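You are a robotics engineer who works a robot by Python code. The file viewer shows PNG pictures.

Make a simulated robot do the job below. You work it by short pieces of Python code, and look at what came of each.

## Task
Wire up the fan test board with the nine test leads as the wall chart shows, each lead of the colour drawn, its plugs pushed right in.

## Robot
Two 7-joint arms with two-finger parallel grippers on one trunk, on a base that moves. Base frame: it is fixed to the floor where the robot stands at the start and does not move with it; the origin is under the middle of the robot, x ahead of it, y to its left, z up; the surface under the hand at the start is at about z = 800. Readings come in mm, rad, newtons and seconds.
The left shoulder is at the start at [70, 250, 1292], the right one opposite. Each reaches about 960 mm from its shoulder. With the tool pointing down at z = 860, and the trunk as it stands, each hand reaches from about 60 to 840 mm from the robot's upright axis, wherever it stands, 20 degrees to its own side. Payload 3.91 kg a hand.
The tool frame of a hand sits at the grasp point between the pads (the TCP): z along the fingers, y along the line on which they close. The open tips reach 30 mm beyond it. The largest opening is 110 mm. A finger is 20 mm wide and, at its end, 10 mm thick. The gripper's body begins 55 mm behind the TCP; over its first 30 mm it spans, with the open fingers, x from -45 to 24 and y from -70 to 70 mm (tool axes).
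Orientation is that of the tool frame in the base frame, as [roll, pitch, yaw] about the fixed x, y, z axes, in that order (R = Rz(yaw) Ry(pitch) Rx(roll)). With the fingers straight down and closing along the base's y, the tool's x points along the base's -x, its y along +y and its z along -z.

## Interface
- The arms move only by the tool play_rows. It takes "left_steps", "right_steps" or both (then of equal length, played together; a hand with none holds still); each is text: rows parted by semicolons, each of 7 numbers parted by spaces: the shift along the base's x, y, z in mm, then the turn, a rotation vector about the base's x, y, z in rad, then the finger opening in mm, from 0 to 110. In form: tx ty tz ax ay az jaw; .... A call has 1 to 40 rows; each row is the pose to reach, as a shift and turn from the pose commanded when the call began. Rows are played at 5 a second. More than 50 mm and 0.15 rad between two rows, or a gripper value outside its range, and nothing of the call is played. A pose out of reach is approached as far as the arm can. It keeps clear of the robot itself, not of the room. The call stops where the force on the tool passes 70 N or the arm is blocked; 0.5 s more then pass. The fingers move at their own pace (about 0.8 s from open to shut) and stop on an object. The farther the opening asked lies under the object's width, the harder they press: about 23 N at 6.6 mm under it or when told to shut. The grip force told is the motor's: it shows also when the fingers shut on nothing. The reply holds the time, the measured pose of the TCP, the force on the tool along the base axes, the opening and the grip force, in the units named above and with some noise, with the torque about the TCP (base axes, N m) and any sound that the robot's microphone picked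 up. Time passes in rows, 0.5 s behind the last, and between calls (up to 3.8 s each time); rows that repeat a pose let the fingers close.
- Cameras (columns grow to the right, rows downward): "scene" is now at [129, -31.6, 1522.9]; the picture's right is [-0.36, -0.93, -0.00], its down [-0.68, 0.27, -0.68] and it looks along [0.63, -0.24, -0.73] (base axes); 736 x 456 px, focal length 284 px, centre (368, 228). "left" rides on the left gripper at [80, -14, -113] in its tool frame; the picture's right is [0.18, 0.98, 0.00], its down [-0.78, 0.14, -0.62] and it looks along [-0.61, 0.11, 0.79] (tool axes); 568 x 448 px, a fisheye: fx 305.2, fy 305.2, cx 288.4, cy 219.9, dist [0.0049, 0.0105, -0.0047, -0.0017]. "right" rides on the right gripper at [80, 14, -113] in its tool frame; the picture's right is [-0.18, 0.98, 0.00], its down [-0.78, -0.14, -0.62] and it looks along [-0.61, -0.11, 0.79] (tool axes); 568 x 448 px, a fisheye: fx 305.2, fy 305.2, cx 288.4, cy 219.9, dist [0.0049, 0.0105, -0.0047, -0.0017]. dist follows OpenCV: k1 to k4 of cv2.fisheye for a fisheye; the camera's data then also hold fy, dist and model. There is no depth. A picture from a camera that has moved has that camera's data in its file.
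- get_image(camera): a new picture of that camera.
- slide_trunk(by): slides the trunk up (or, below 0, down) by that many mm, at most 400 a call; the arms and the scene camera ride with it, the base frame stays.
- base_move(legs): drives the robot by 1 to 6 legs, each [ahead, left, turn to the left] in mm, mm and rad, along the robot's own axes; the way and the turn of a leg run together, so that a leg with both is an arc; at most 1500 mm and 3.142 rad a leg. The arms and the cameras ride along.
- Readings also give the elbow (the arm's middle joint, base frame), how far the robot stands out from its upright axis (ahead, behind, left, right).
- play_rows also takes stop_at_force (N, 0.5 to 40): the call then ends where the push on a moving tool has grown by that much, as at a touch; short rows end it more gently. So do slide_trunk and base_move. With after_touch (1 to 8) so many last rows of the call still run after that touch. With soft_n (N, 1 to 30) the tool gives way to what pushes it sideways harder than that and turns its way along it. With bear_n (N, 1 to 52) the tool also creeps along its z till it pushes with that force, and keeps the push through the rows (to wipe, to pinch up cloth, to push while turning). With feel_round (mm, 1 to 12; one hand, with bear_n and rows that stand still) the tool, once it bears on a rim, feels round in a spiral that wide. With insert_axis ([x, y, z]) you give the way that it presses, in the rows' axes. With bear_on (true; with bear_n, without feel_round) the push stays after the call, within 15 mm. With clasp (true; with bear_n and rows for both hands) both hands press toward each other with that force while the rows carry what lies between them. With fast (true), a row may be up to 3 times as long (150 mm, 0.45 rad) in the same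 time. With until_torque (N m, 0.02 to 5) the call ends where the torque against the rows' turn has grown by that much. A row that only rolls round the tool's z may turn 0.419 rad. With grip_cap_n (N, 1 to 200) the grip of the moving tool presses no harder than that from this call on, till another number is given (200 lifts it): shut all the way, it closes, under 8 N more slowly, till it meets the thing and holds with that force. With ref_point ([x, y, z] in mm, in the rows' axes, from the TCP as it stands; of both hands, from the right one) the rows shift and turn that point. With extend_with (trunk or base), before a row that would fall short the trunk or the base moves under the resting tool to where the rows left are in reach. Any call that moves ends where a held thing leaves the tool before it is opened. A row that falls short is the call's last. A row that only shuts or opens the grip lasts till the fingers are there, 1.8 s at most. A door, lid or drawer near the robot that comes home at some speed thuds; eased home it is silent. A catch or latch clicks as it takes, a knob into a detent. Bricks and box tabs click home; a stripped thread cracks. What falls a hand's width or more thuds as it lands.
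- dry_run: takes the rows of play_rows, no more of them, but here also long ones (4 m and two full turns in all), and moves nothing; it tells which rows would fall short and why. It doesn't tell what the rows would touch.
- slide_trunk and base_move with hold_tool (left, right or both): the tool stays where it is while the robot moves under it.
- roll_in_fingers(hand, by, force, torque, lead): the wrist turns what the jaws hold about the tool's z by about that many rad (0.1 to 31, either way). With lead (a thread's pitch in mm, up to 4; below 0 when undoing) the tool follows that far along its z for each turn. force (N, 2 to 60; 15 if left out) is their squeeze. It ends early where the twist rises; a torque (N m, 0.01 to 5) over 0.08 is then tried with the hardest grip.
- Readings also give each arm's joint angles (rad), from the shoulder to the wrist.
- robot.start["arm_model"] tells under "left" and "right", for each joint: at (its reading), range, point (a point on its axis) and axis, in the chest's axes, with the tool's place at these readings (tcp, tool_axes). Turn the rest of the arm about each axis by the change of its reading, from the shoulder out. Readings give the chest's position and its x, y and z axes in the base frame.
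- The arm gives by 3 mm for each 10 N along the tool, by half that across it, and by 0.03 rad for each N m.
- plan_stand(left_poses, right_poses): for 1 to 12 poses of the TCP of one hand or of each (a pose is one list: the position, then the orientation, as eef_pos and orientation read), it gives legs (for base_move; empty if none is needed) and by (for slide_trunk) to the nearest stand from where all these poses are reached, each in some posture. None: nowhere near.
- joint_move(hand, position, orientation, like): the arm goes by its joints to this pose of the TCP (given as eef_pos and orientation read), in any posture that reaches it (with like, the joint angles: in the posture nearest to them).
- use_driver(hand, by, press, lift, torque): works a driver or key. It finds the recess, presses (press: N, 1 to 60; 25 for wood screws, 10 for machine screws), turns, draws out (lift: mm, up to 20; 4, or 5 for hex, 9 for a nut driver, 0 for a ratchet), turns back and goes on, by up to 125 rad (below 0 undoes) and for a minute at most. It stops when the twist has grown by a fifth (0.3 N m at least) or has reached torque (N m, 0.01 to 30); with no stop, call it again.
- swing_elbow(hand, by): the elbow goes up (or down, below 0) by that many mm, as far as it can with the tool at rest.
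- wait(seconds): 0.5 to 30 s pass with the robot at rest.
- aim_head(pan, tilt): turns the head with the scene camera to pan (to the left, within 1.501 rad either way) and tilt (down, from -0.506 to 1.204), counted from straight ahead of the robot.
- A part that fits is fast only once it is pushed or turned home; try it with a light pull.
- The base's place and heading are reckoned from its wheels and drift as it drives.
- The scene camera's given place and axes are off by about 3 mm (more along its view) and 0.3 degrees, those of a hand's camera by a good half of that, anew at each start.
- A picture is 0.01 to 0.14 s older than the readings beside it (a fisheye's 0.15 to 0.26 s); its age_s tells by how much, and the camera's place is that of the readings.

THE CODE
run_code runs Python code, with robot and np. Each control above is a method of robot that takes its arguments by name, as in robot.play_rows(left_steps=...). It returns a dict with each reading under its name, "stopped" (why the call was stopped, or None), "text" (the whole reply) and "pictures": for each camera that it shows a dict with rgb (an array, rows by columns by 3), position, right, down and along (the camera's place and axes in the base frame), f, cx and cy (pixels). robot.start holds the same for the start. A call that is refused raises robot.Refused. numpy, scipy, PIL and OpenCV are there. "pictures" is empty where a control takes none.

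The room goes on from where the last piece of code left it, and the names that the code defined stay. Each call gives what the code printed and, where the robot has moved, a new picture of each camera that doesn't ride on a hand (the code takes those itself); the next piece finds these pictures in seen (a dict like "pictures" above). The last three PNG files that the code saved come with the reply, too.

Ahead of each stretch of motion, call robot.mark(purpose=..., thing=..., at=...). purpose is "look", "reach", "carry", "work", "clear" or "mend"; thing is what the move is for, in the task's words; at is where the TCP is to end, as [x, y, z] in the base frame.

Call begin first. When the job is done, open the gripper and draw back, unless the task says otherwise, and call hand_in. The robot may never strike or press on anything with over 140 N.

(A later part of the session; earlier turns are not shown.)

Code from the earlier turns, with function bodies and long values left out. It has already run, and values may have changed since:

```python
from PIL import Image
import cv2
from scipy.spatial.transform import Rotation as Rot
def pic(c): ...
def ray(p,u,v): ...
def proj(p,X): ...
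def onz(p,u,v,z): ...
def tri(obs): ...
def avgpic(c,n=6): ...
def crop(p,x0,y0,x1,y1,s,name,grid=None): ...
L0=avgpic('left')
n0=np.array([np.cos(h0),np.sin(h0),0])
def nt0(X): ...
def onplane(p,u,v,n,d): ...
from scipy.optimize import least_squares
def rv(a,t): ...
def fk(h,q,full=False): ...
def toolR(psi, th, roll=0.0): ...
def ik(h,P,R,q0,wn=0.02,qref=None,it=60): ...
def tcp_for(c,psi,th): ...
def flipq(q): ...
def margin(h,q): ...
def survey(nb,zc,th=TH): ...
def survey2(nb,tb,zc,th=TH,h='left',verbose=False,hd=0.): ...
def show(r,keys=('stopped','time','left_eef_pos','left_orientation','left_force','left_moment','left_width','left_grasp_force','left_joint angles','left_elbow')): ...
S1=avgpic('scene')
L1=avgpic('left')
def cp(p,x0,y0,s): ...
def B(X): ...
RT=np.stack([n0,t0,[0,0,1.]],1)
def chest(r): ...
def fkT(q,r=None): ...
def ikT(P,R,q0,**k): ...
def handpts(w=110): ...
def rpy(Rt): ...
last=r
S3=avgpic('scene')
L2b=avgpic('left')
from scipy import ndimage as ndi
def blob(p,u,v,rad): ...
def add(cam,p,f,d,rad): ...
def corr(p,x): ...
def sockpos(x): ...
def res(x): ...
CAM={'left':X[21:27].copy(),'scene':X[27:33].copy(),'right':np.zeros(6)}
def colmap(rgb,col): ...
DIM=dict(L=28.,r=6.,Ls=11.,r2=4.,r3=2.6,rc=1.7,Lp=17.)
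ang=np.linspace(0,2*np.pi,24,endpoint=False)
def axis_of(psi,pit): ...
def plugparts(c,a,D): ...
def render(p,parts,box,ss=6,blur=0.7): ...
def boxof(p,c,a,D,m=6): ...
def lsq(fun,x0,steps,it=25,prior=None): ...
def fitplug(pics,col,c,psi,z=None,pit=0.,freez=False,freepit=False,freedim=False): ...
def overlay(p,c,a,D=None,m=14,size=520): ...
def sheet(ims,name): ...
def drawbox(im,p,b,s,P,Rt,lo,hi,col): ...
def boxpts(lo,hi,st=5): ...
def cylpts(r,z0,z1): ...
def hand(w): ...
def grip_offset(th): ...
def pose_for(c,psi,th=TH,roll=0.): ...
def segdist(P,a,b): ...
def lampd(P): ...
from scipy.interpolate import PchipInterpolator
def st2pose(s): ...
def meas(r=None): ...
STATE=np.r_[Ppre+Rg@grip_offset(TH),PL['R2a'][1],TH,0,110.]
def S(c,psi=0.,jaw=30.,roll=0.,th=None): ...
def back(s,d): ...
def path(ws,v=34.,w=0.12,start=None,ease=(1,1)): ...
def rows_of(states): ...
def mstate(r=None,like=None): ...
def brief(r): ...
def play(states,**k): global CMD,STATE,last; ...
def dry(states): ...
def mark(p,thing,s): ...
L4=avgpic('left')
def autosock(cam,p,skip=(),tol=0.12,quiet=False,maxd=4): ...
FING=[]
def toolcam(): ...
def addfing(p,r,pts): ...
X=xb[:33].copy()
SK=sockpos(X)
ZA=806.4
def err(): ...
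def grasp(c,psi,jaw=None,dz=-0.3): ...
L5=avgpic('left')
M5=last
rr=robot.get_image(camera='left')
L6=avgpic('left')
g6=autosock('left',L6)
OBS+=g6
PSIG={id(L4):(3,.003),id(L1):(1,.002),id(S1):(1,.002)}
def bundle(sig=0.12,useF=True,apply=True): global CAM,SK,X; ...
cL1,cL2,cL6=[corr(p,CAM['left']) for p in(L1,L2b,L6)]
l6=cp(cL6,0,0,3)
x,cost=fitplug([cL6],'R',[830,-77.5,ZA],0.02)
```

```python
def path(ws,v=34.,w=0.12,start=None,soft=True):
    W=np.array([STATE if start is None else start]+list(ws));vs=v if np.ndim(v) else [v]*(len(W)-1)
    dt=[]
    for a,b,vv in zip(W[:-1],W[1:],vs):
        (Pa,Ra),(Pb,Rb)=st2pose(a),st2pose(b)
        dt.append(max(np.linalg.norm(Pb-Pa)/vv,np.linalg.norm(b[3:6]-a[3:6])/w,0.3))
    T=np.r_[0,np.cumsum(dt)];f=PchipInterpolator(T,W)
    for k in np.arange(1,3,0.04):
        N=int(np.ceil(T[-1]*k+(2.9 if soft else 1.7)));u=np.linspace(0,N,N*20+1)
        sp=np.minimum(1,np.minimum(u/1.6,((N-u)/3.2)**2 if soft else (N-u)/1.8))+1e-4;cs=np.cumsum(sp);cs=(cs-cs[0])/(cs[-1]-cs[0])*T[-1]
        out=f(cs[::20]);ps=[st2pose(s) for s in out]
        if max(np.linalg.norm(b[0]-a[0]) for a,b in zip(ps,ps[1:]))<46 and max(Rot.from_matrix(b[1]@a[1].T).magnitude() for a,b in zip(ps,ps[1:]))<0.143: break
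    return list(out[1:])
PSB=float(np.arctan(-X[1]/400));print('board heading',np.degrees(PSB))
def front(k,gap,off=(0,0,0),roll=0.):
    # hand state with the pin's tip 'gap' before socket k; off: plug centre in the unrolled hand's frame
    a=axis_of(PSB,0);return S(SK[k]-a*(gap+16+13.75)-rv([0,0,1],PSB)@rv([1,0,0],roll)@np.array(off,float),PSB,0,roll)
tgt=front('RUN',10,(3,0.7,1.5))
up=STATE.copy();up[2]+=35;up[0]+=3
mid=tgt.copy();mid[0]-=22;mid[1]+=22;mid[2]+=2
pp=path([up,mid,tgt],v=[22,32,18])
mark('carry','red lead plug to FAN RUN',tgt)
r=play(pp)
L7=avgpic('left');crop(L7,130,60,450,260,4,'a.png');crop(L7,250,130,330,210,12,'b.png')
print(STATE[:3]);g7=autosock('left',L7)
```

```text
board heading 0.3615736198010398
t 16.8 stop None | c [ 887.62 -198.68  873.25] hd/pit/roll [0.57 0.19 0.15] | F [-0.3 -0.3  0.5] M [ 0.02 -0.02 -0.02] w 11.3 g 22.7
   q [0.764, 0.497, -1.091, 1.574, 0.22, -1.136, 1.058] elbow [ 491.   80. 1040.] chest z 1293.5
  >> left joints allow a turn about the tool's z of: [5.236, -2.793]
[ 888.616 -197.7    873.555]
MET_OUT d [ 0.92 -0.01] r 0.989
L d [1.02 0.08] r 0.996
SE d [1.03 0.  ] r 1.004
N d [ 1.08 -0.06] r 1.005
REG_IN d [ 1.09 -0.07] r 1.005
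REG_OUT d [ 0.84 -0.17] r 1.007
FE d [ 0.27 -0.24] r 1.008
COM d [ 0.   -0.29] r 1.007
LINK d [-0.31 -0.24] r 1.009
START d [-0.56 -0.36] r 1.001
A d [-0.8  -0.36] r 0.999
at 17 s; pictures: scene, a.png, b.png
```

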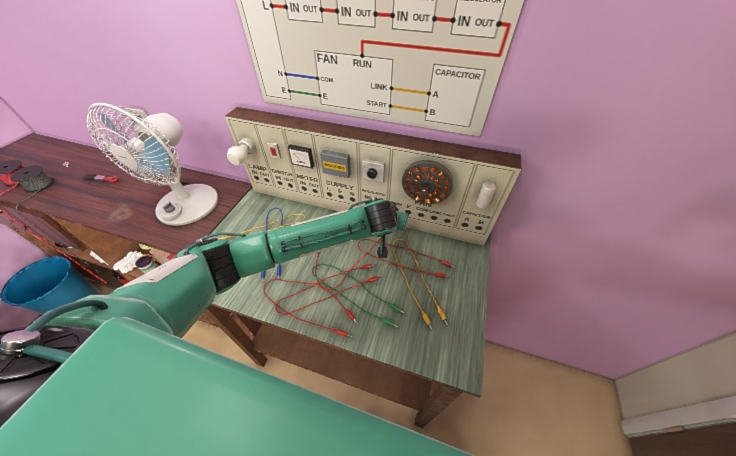

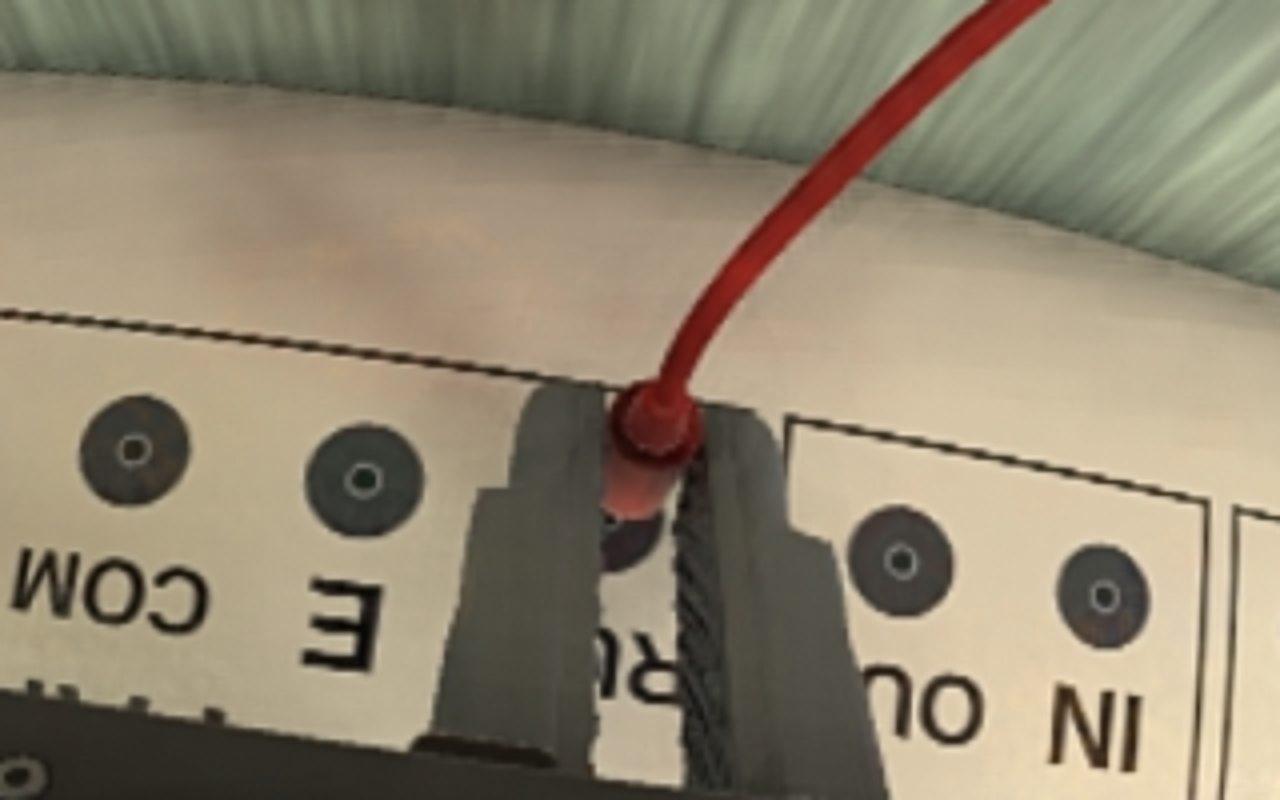

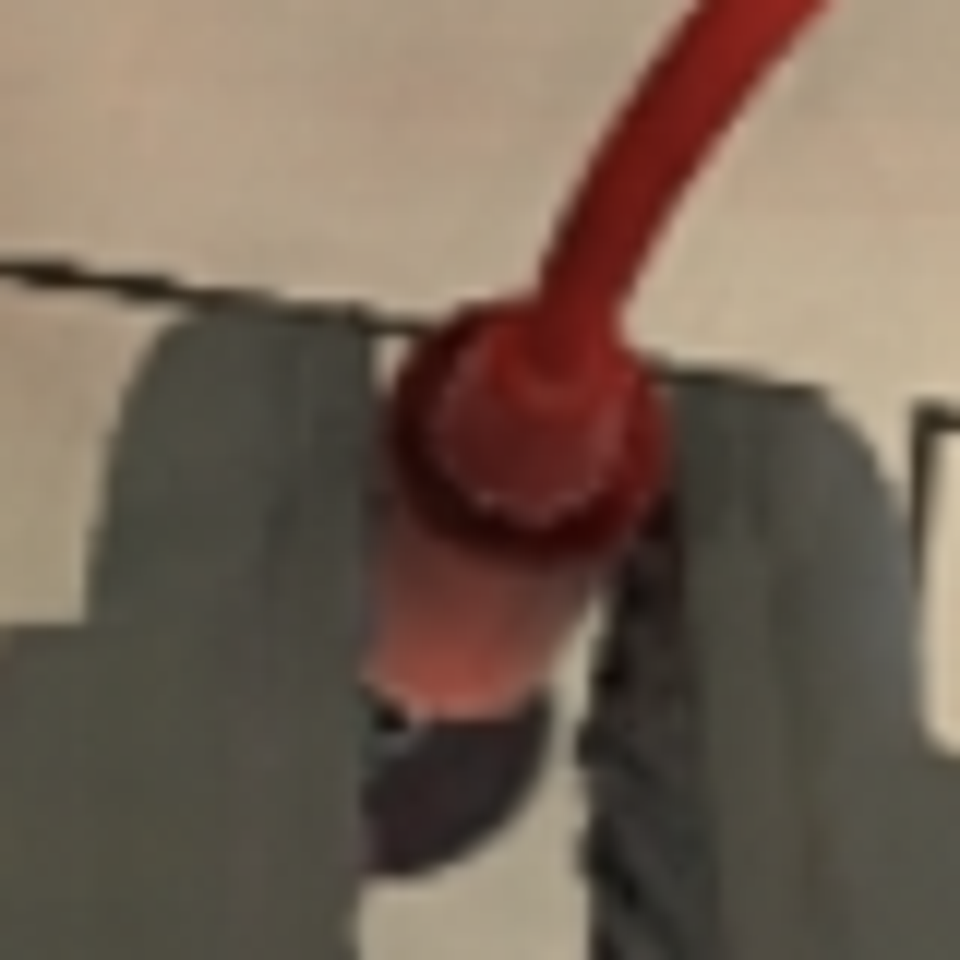

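```python
def ortho(p,z=803,n=(490,935),t=(-520,370),s=1.6):
    tt=np.arange(t[1],t[0],-1/s);nn=np.arange(n[1],n[0],-1/s)
    G=np.stack([np.repeat(nn[:,None],len(tt),1),np.repeat(tt[None],len(nn),0),np.full((len(nn),len(tt)),z)],-1)
    uv=proj(p,G@RT.T).astype(np.float32)
    im=cv2.remap(p['rgb'],uv[...,0],uv[...,1],cv2.INTER_CUBIC)
    for v in range(-500,400,100):
        if t[0]<v<t[1]: cv2.putText(im,str(v),(int((t[1]-v)*s),im.shape[0]-4),0,0.45,(255,255,255),1);cv2.line(im,(int((t[1]-v)*s),im.shape[0]-25),(int((t[1]-v)*s),im.shape[0]),(255,255,255))
    for v in range(500,1000,100):
        if n[0]<v<n[1]: cv2.putText(im,str(v),(2,int((n[1]-v)*s)),0,0.45,(255,255,255),1);cv2.line(im,(0,int((n[1]-v)*s)),(25,int((n[1]-v)*s)),(255,255,255))
    return im
def bench(name='bench.png'):
    global SC
    SC=corr(avgpic('scene',4),CAM['scene']);Image.fromarray(ortho(SC,z=805)).save(name)
bench()
Image.fromarray(ortho(corr(S3,CAM['scene']),z=805)).save('a.png')
OBS+=g7;PSIG[id(L7)]=(0.3,0.001);xb=bundle()
```

```text
plane [930.1    -2.006 875.131] t [ 311.306  -50.797 -453.722] 
left [ 0.346  1.581 -2.904] [ 0.489 -1.016  0.871] scene [0.39  0.34  7.843] [-0.841  2.977  2.985] cost 26.0 250
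  left 14 rms [0.046 0.03 ] pose [ 0.15 -0.1  -0.14] [ 0.8 -0.2  0.1]
  left 14 rms [0.076 0.068] pose [0.65 0.54 0.69] [-1.4  1.   0.6]
  scene 18 rms [0.03  0.026] pose [ 0.02 -0.01  0.03] [0.1 0.2 0. ]
  scene 18 rms [0.033 0.028] pose [-0.43  0.21 -0.55] [-0.6 -1.1  0.1]
  left 13 rms [0.029 0.061] pose [1.1  0.64 0.73] [-0.2  1.1 -0.4]
  left 7 rms [0.063 0.044] pose [-0.13  0.1  -0.17] [-0.5 -0.  -0.1]
  left 11 rms [0.027 0.039] pose [-0.18  0.    0.56] [-0.2 -0.1 -0.1]
  fing [ 1.743 -0.024 -0.483 -0.556 -1.107  0.649]
at 17 s; pictures: bench.png, a.png
```

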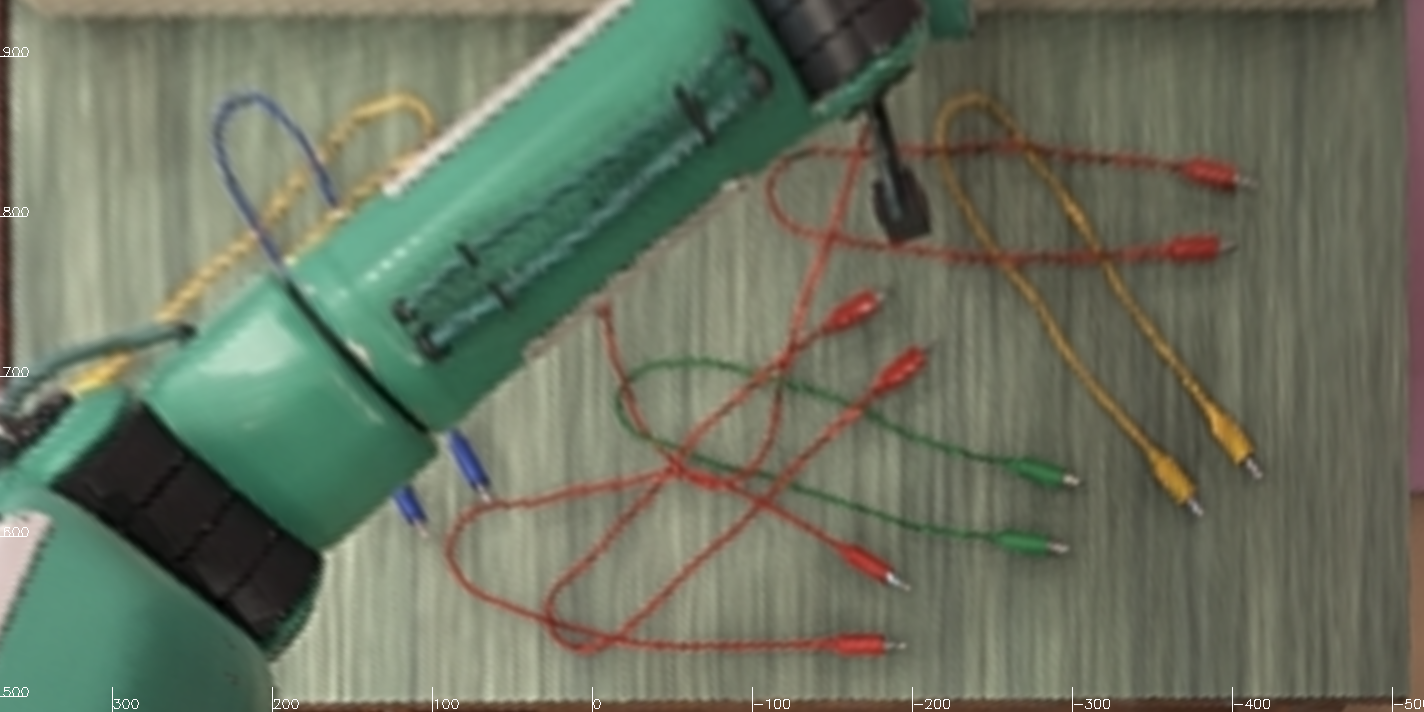

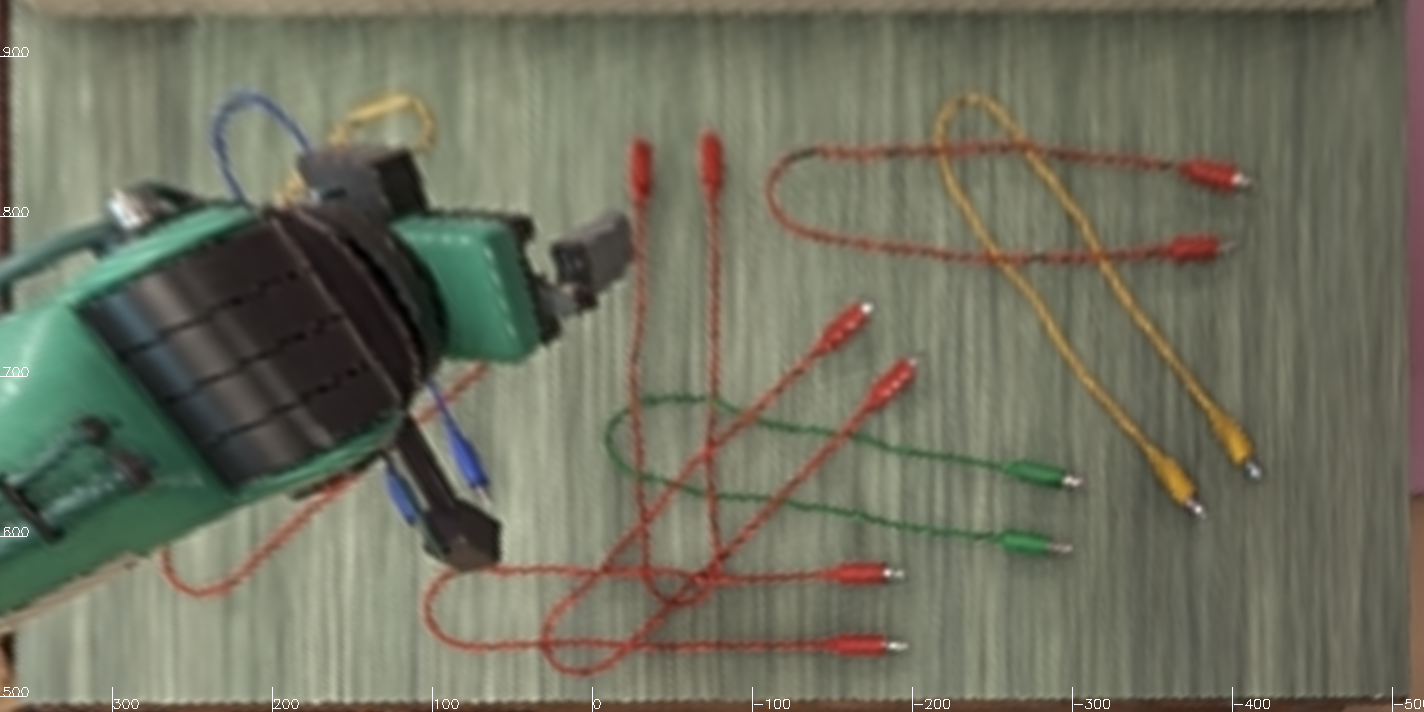

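```python
DIM['r']=5.8
def localcam(p,got):
    # camera pose refined on the sockets seen in this very picture
    def res(d):
        q=corr(p,CAM['left']+d)
        return np.r_[((proj(q,np.array([SK[a[2]] for a in got])@RT.T)-[a[3:5] for a in got])/0.1).ravel(),d[:3]/1.2,d[3:]/0.002]
    f=least_squares(res,np.zeros(6),x_scale=[1,1,1,.002,.002,.002]);return corr(p,CAM['left']+f.x),f.x,np.abs(f.fun[:-6]).max()*0.1
def ringpts(c,a,s,r,phis,up):
    e2=up-a*(up@a);e2/=np.linalg.norm(e2);e1=np.cross(e2,a)
    return c+a*s+r*(np.outer(np.sin(phis),e1)+np.outer(np.cos(phis),e2))
def inhand(q,col,c0,psi0,roll=0.,show='b.png',sock=None,dprior=1.5):
    img=q['rgb'].astype(np.float32);gray=img.mean(2);cm=colmap(q['rgb'],col).astype(np.float32)
    mx=img.max(2);chroma=(mx-img.min(2))
    Rh=rv([0,0,1],psi0)@rv([1,0,0],roll);up=Rh[:,2]
    def un(x):
        a=Rh@axis_of(x[3],x[4]);return c0+Rh@x[:3],a
    F=[(-13.75,DIM['r'],np.radians(np.linspace(-75,55,14)),'rear'),(13.75,DIM['r'],np.radians(np.linspace(-45,50,12)),'front'),(-13.75,DIM['r'],np.radians(np.r_[-150,-140,-130,140,150,160]),'low')]
    x=np.zeros(5);pts=[]
    for it,rng in enumerate((6,3,2)):
        c,a=un(x);pts=[]
        for s,r,ph,kind in F:
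            uv=proj(q,ringpts(c,a,s,r,ph,up)@RT.T);ctr=proj(q,B(c+a*s));nr=uv-ctr;nr/=np.linalg.norm(nr,axis=1)[:,None]
            ds=np.arange(-rng-1,rng+1.01,0.125)
            for i in range(len(ph)):
                xy=uv[i]+np.outer(ds,nr[i]);smp=lambda m:ndi.map_coordinates(m,[xy[:,1],xy[:,0]],order=3,prefilter=False)
                if kind=='rear': gr=np.gradient(np.log(smp(gray)+12))
                elif kind=='front': gr=-np.gradient(smp(chroma*cm))
                else: gr=np.gradient(np.log(smp(gray)+12))
                gr=gr[8:-8];j=gr.argmax()
                if 0<j<len(gr)-1: pts.append((s,r,ph[i],uv[i]+ds[8+j]*nr[i],nr[i],kind))
        def res(x):
            c,a=un(x)
            o=[(proj(q,ringpts(c,a,s,r,np.array([ph]),up)[0]@RT.T)-e)@nv/(0.3 if kind!='low' else 0.8) for s,r,ph,e,nv,kind in pts]
            return np.r_[o,x[0]/dprior*2,x[1]/2,x[2]/1.0,x[3]/0.012,x[4]/0.04]
        x=least_squares(res,x,loss='soft_l1',x_scale=[1,1,1,.03,.03]).x
    c,a=un(x);uv0=proj(q,B(c));b=(int(uv0[0])-36,int(uv0[1])-30,int(uv0[0])+36,int(uv0[1])+42);s_=10
    im=cv2.resize(np.clip(q['rgb'][b[1]:b[3],b[0]:b[2]]*1.5,0,255).astype(np.uint8),None,fx=s_,fy=s_,interpolation=cv2.INTER_CUBIC)
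    tp=lambda uv:((uv-[b[0],b[1]]+.5)*s_).round().astype(np.int32)
    for s,r in((-13.75,DIM['r']),(13.75,DIM['r']),(29.75,2)): cv2.polylines(im,[tp(proj(q,ringpts(c,a,s,r,ang,up)@RT.T))],True,(0,255,255),1)
    for t in pts: cv2.circle(im,tuple(tp(t[3]).tolist()),2,(255,255,0),-1)
    if sock is not None:
        for r in(2,10): cv2.polylines(im,[tp(proj(q,ringpts(SK[sock],axis_of(PSB,0),0,r,ang,up)@RT.T))],True,(0,255,0),1)
    if show: Image.fromarray(im).save(show)
    return c,a,x,im
q7,d,mxr=localcam(L7,g7);print(d,mxr)
m=mstate();c,a,x,im=inhand(q7,'R',m[:3]+[3,0.7,1.0],m[3],sock='RUN');tip=c+a*29.75
print('plug',c,a,x,'tip',tip,'sock',SK['RUN'],'miss',SK['RUN']-tip)
```

```text
[-0.215  0.021  0.583 -0.     0.    -0.   ] 0.07750999827382543
plug [ 891.239 -195.825  874.861] [1.    0.025 0.002] [0.636 2.153 0.61  0.015 0.002] tip [ 920.98  -195.088  874.931] sock [ 930.74  -196.625  875.131] miss [ 9.761 -1.537  0.2  ]
at 17 s; pictures: b.png
```

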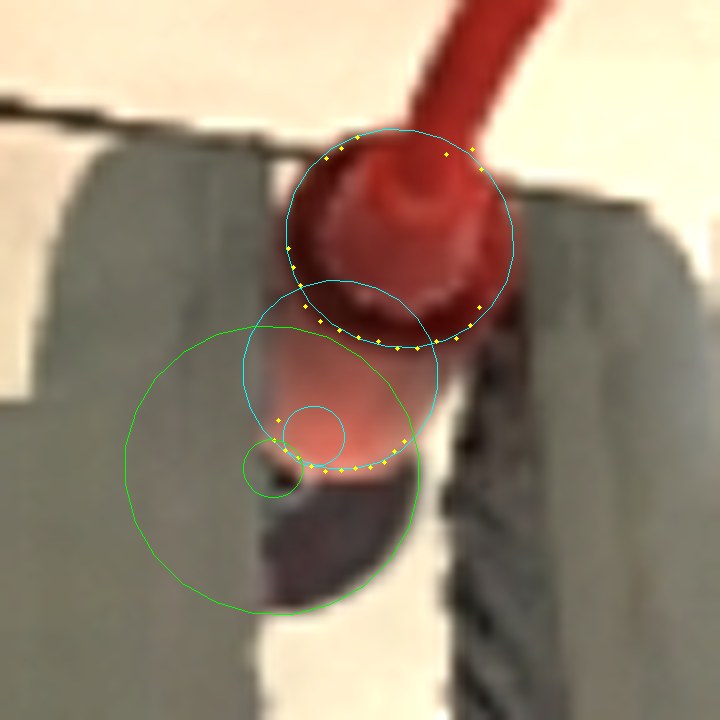

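```python
def camtool(p,r):
    P=np.array(r['left_eef_pos']);R=Rot.from_euler('xyz',r['left_orientation']).as_matrix()
    return R.T@(p['position']-P),R.T@np.stack([p['right'],p['down'],p['along']],1)
for p,r in((L0,robot.start),(L6,M5),(L7,last)):
    a_,b_=camtool(p,r);print(a_,np.degrees(Rot.from_matrix(b_).as_euler('xyz')))
print(camtool(L7,last)[1].T)
P,Rt=meas();b=(230,130,350,250)
im=cv2.resize(np.clip(L7['rgb'][b[1]:b[3],b[0]:b[2]]*1.5,0,255).astype(np.uint8),None,fx=9,fy=9,interpolation=cv2.INTER_CUBIC)
drawbox(im,corr(L7,CAM['left']),np.array(b[:2]),9,P,Rt,(-10,-15.65,0),(10,-5.65,30),(0,255,255));drawbox(im,corr(L7,CAM['left']),np.array(b[:2]),9,P,Rt,(-10,5.65,0),(10,15.65,30),(0,255,255))
Image.fromarray(im).save('a.png')
```

```text
[  78.606  -13.993 -113.716] [-37.877   0.024  79.684]
[  79.268  -14.007 -112.284] [-38.065  -0.017  79.805]
[  79.228  -12.796 -112.282] [-38.05    0.009  79.689]
[[ 0.179  0.984 -0.   ]
 [-0.775  0.141 -0.616]
 [-0.606  0.11   0.787]]
at 17 s; pictures: a.png
```

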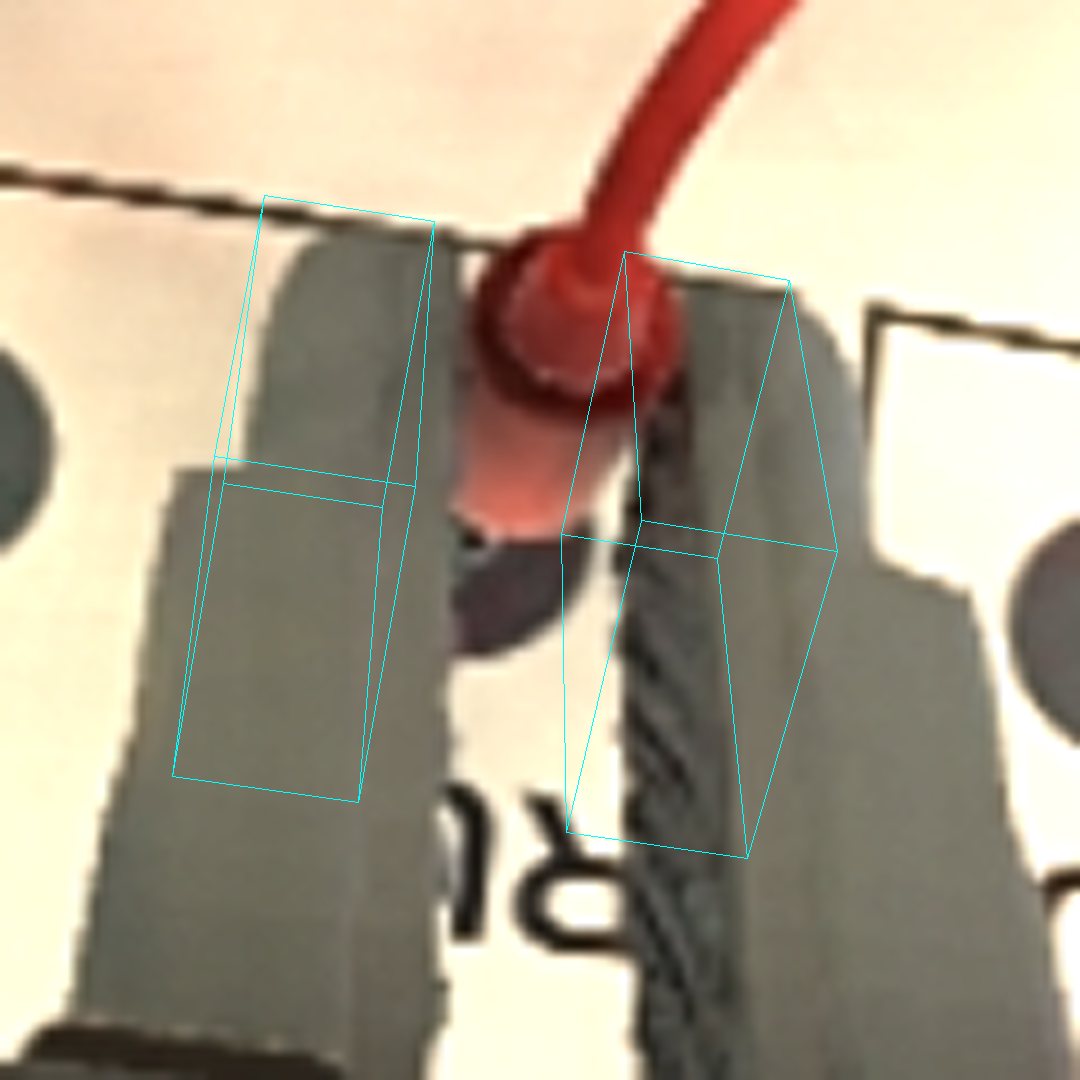

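```python
CT=np.array([79.5,-14.4,-112.7]);_a=np.radians(10.3);_e=np.radians(38.05)
CA=np.stack([[np.sin(_a),np.cos(_a),0],[-np.cos(_e)*np.cos(_a),np.cos(_e)*np.sin(_a),-np.sin(_e)],[-np.sin(_e)*np.cos(_a),np.sin(_e)*np.sin(_a),np.cos(_e)]],1)
def toolpose(p):
    A=np.stack([p['right'],p['down'],p['along']],1);U,_,Vt=np.linalg.svd(A);R=U@Vt@CA.T
    return RT.T@(p['position']-R@CT),RT.T@R
def meas(r=None): return toolpose(pic('left'))
print(mstate()[:3],np.degrees(mstate()[3:]),STATE[:3],np.degrees(STATE[3]))
AX=axis_of(PSB,0)
s0_=STATE.copy();s0_[:3]+=np.array([0,-1.2,0.2])
def along(s,d): s=s.copy();s[:3]+=AX*d;return s
mark('work','red lead plug into FAN RUN',along(s0_,26))
r=play([along(s0_,d) for d in(3,6,9,12,15,17)],stop_at_force=9)
L8=avgpic('left');crop(L8,220,110,370,240,7,'a.png')
```

```text
[ 888.09  -197.039  873.145] [0.584 0.196 0.144] [ 888.616 -197.7    873.555] 0.3615736198010398
t 18.3 stop None | c [ 902.79 -198.53  874.69] hd/pit/roll [0.54 0.33 0.12] | F [-1.5 -0.3 -0.3] M [-0.04  0.05 -0.04] w 11.2 g 23.1
   q [0.785, 0.473, -1.086, 1.517, 0.237, -1.114, 1.033] elbow [ 500.   74. 1045.] chest z 1293.5
  >> left joints allow a turn about the tool's z of: [5.061, -2.793]
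at 18 s; pictures: scene, a.png
```

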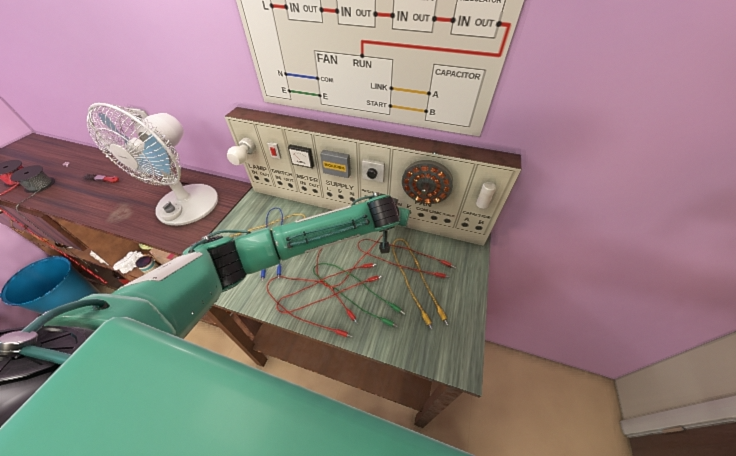

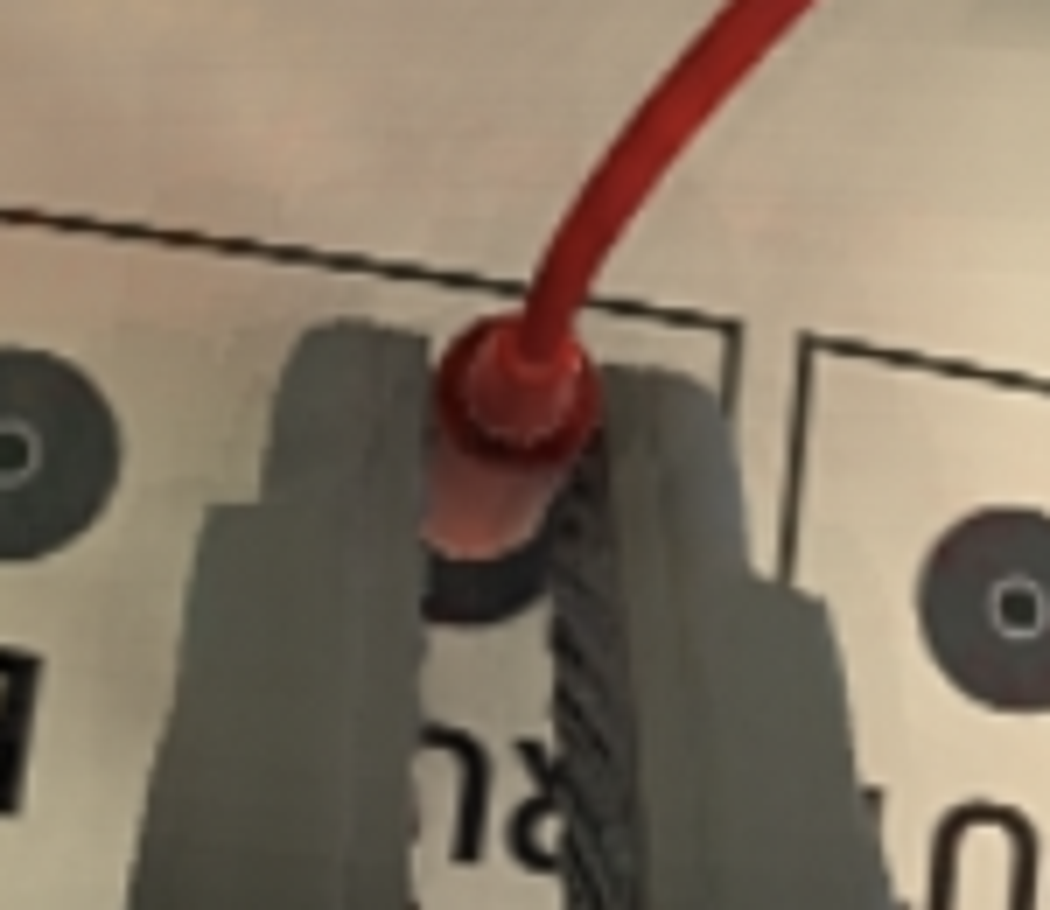

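```python
r=play([along(s0_,d) for d in(20,23,26,28,30,32,33)],stop_at_force=18)
L9=avgpic('left');crop(L9,220,110,370,240,7,'a.png')
def gapnow(k,col,off,roll=0.,show='b.png',skip=()):
    p=avgpic('left',4);got=autosock('left',p,quiet=True,skip=(k,)+tuple(skip));q,d,mxr=localcam(p,got) if len(got)>=2 else (corr(p,CAM['left']),np.zeros(6),0)
    m=mstate();c,a,x,im=inhand(q,col,m[:3]+rv([0,0,1],m[3])@rv([1,0,0],roll)@np.array(off,float),m[3],roll,sock=k,show=show)
    face=c+a*13.75;print('sockets',len(got),'cam',d[:3].round(2),'fit',x[:3].round(2),np.degrees(x[3:]).round(1),'| face to socket',(SK[k]-face).round(2),'tip to socket',(SK[k]-c-a*29.75).round(2))
    return c,a,x
gapnow('RUN','R',(3,1,1.5))
```

```text
t 20.4 stop None | c [ 914.63 -197.68  874.88] hd/pit/roll [0.64 0.9  0.28] | F [-15.5   2.5   0.6] M [0.05 0.28 0.01] w 11.2 g 22.9
   q [0.815, 0.459, -1.1, 1.47, 0.267, -1.101, 1.021] elbow [ 508.   69. 1048.] chest z 1291.0
  >> left joints allow a turn about the tool's z of: [5.061, -2.793]
  >> heard: snap
sockets 9 cam [-0.17 -1.6   0.79] fit [ 0.05 -0.35 -1.57] [ 0.2 -0.6] | face to socket [-0.68  0.18  0.47] tip to socket [-16.68  -0.05   0.63]
at 20 s; pictures: scene, a.png, b.png
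```

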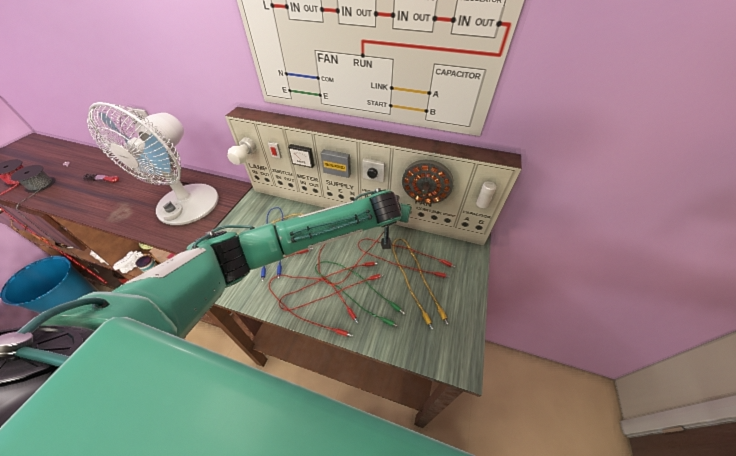

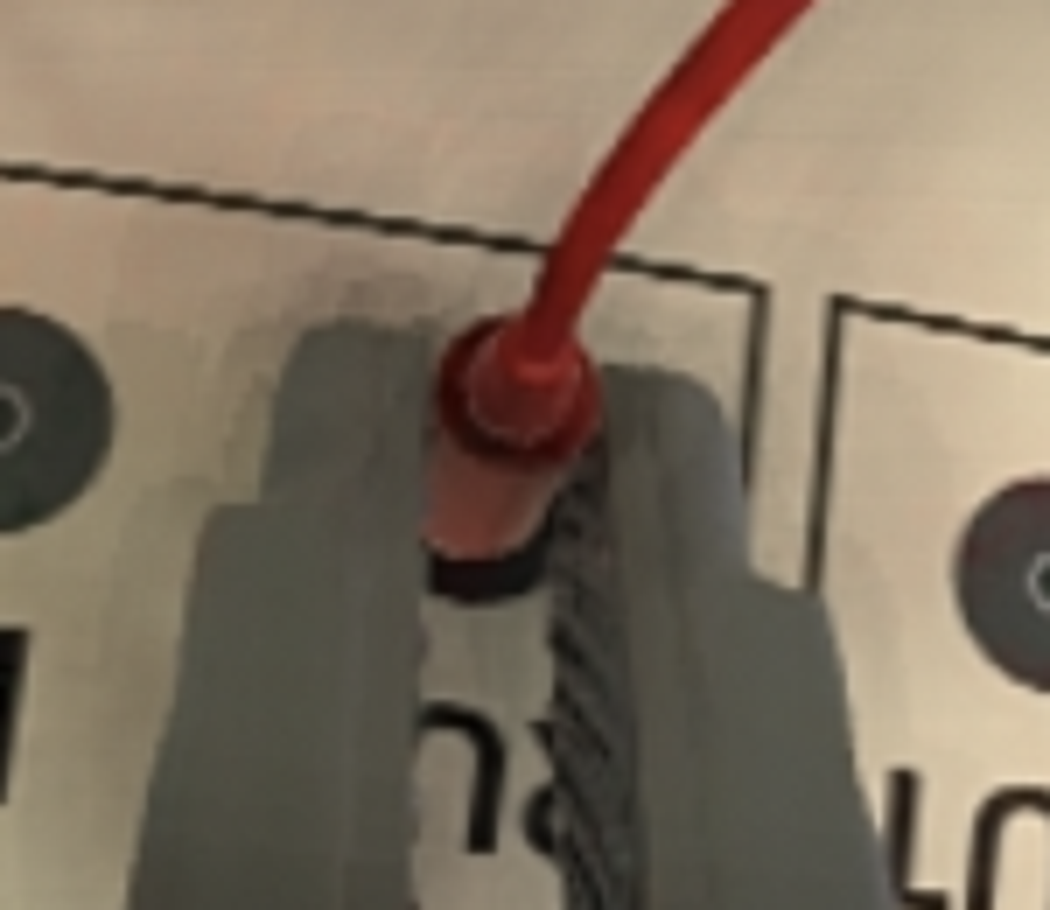

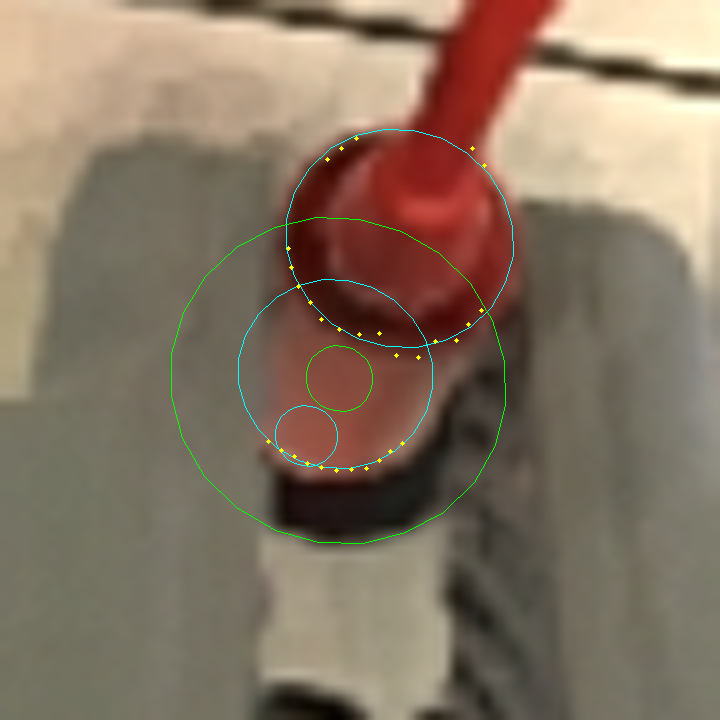

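```python
mark('work','light pull on the plug in FAN RUN',along(s0_,24))
r=play([along(s0_,d) for d in(29,25.5,23.5,23.5)])
gapnow('RUN','R',(3,1,1.0))
```

```text
t 21.2 stop None | c [ 914.96 -198.51  872.8 ] hd/pit/roll [ 0.57 -0.02  0.08] | F [ 6.6 -0.6 -1.1] M [ 0.06 -0.12 -0.02] w 11.2 g 23.6
   q [0.805, 0.468, -1.096, 1.491, 0.244, -1.096, 1.033] elbow [ 506.   70. 1046.] chest z 1292.4
  >> left joints allow a turn about the tool's z of: [5.061, -2.793]
sockets 9 cam [ 0.34 -0.01  0.29] fit [0.19 0.47 0.58] [-0.4  0.5] | face to socket [-1.14  0.34  0.64] tip to socket [-17.14   0.28   0.51]
at 21 s; pictures: scene, b.png
```

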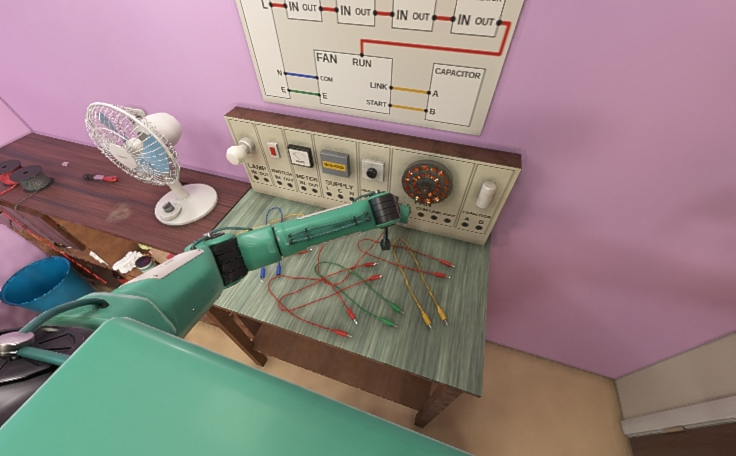

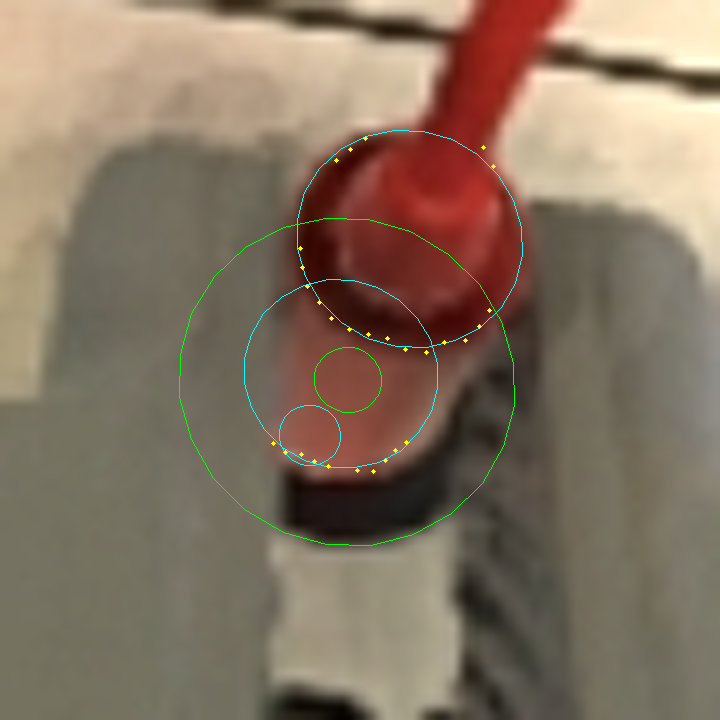

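```python
RC=avgpic('right');Image.fromarray(ortho(RC,z=805)).save('a.png');crop(RC,330,0,568,300,4,'b.png')
```

```text
at 21 s; pictures: a.png, b.png
```

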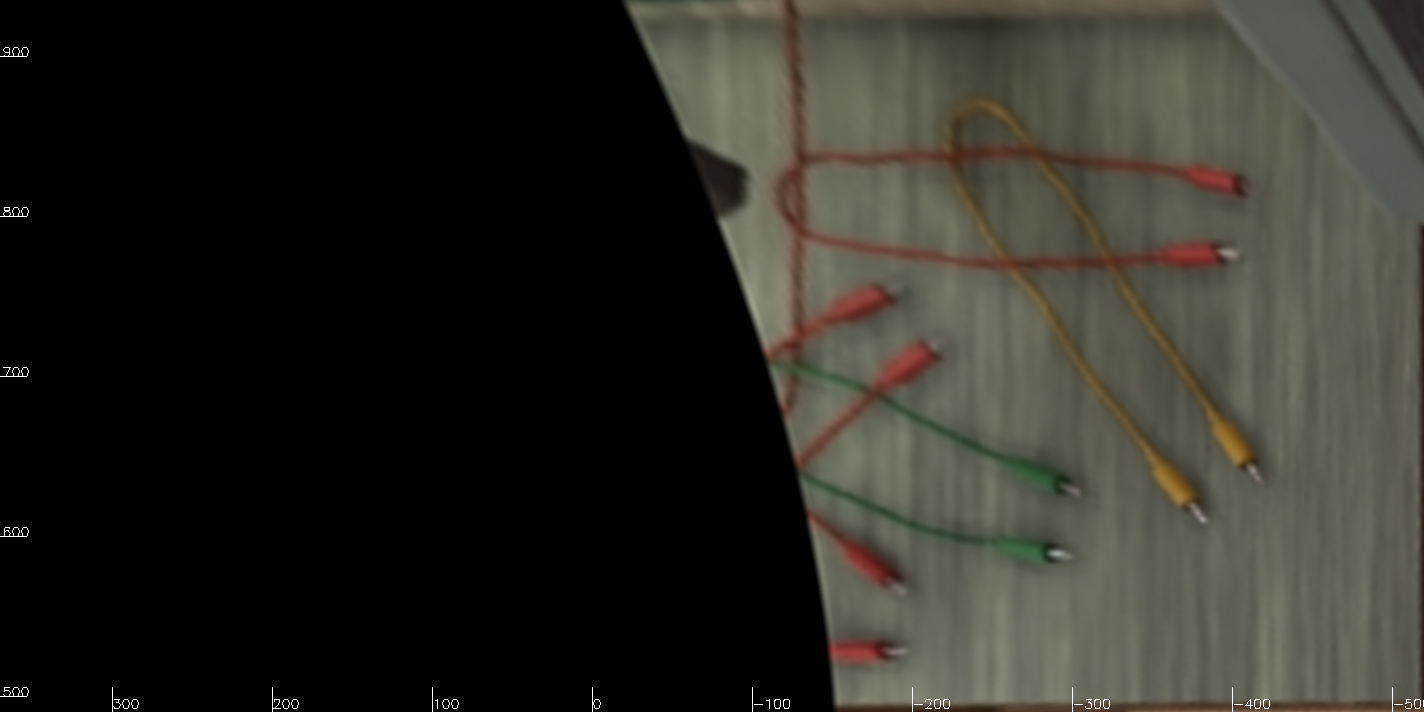

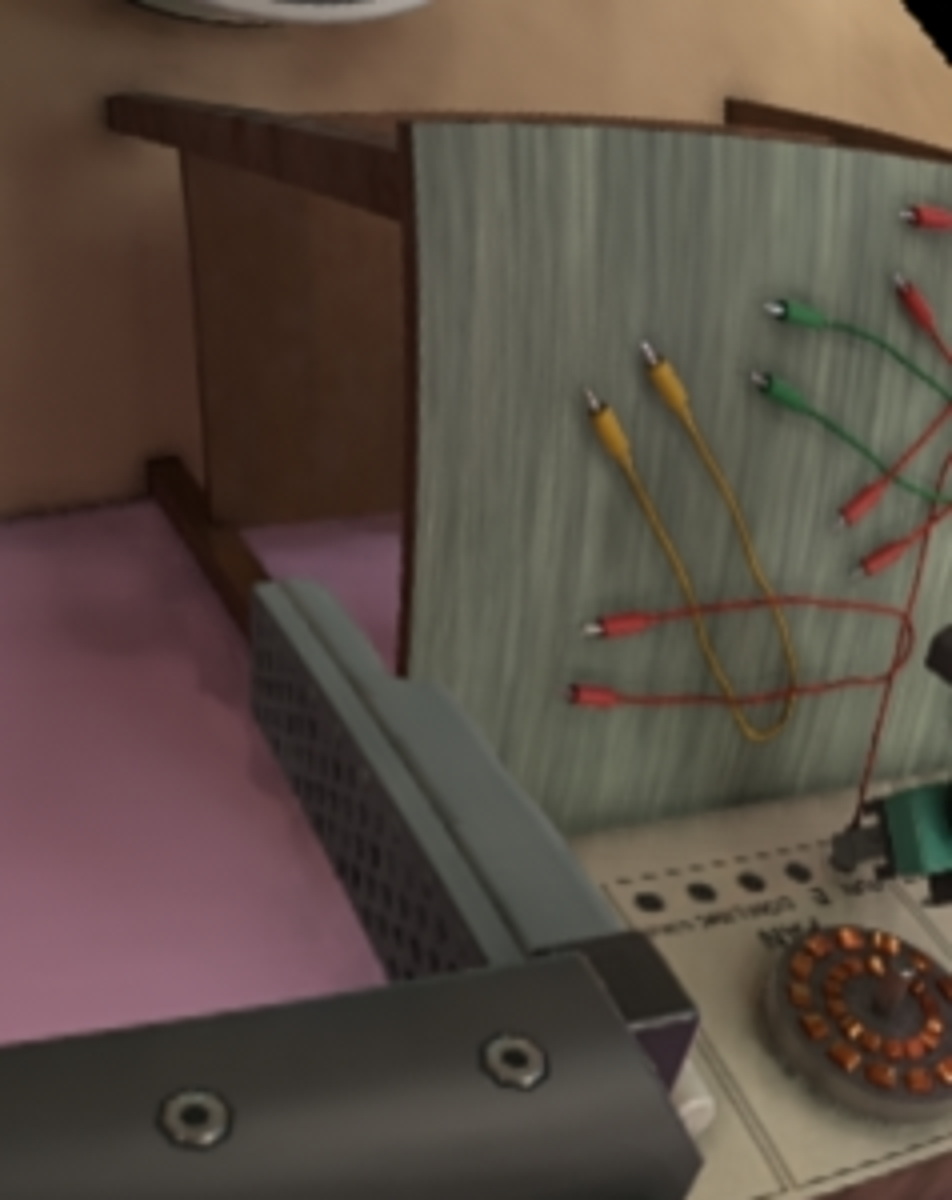

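```python
def release(neutral,jaw=27.):
    a=neutral.copy();a[6]=0;b=a.copy();b[6]=jaw;return [a,b],b
def leave_to(neutral,vias,thing_done,thing_next,v=34.):
    rel,b=release(neutral);out=back(b,42)
    pp=path([out]+vias,v=[20]+[v]*len(vias),start=b)
    return rel+pp
pre=back(S([818,-18,ZA],-0.1,30),65)
pp=leave_to(along(s0_,26.3),[S([850,-130,912],0,29),pre],'','')
mark('reach','red lead, second plug (for REGULATOR OUT)',pre)
r=play(pp)
Lp=avgpic('left');crop(Lp,0,0,568,300,2,'a.png');bench()
```

```text
t 25.4 stop None | c [772.02 -13.78 852.75] hd/pit/roll [-5.92  0.03  0.33] | F [ 0.1 -0.1  0.9] M [-0.02 -0.01  0.02] w 29.0 g 0.1
   q [0.517, 1.035, -1.033, 1.888, 0.3, -0.799, 1.03] elbow [ 353.  243. 1110.] chest z 1292.8
  >> left joints allow a turn about the tool's z of: [5.061, -3.491]
at 25 s; pictures: scene, a.png, bench.png
```

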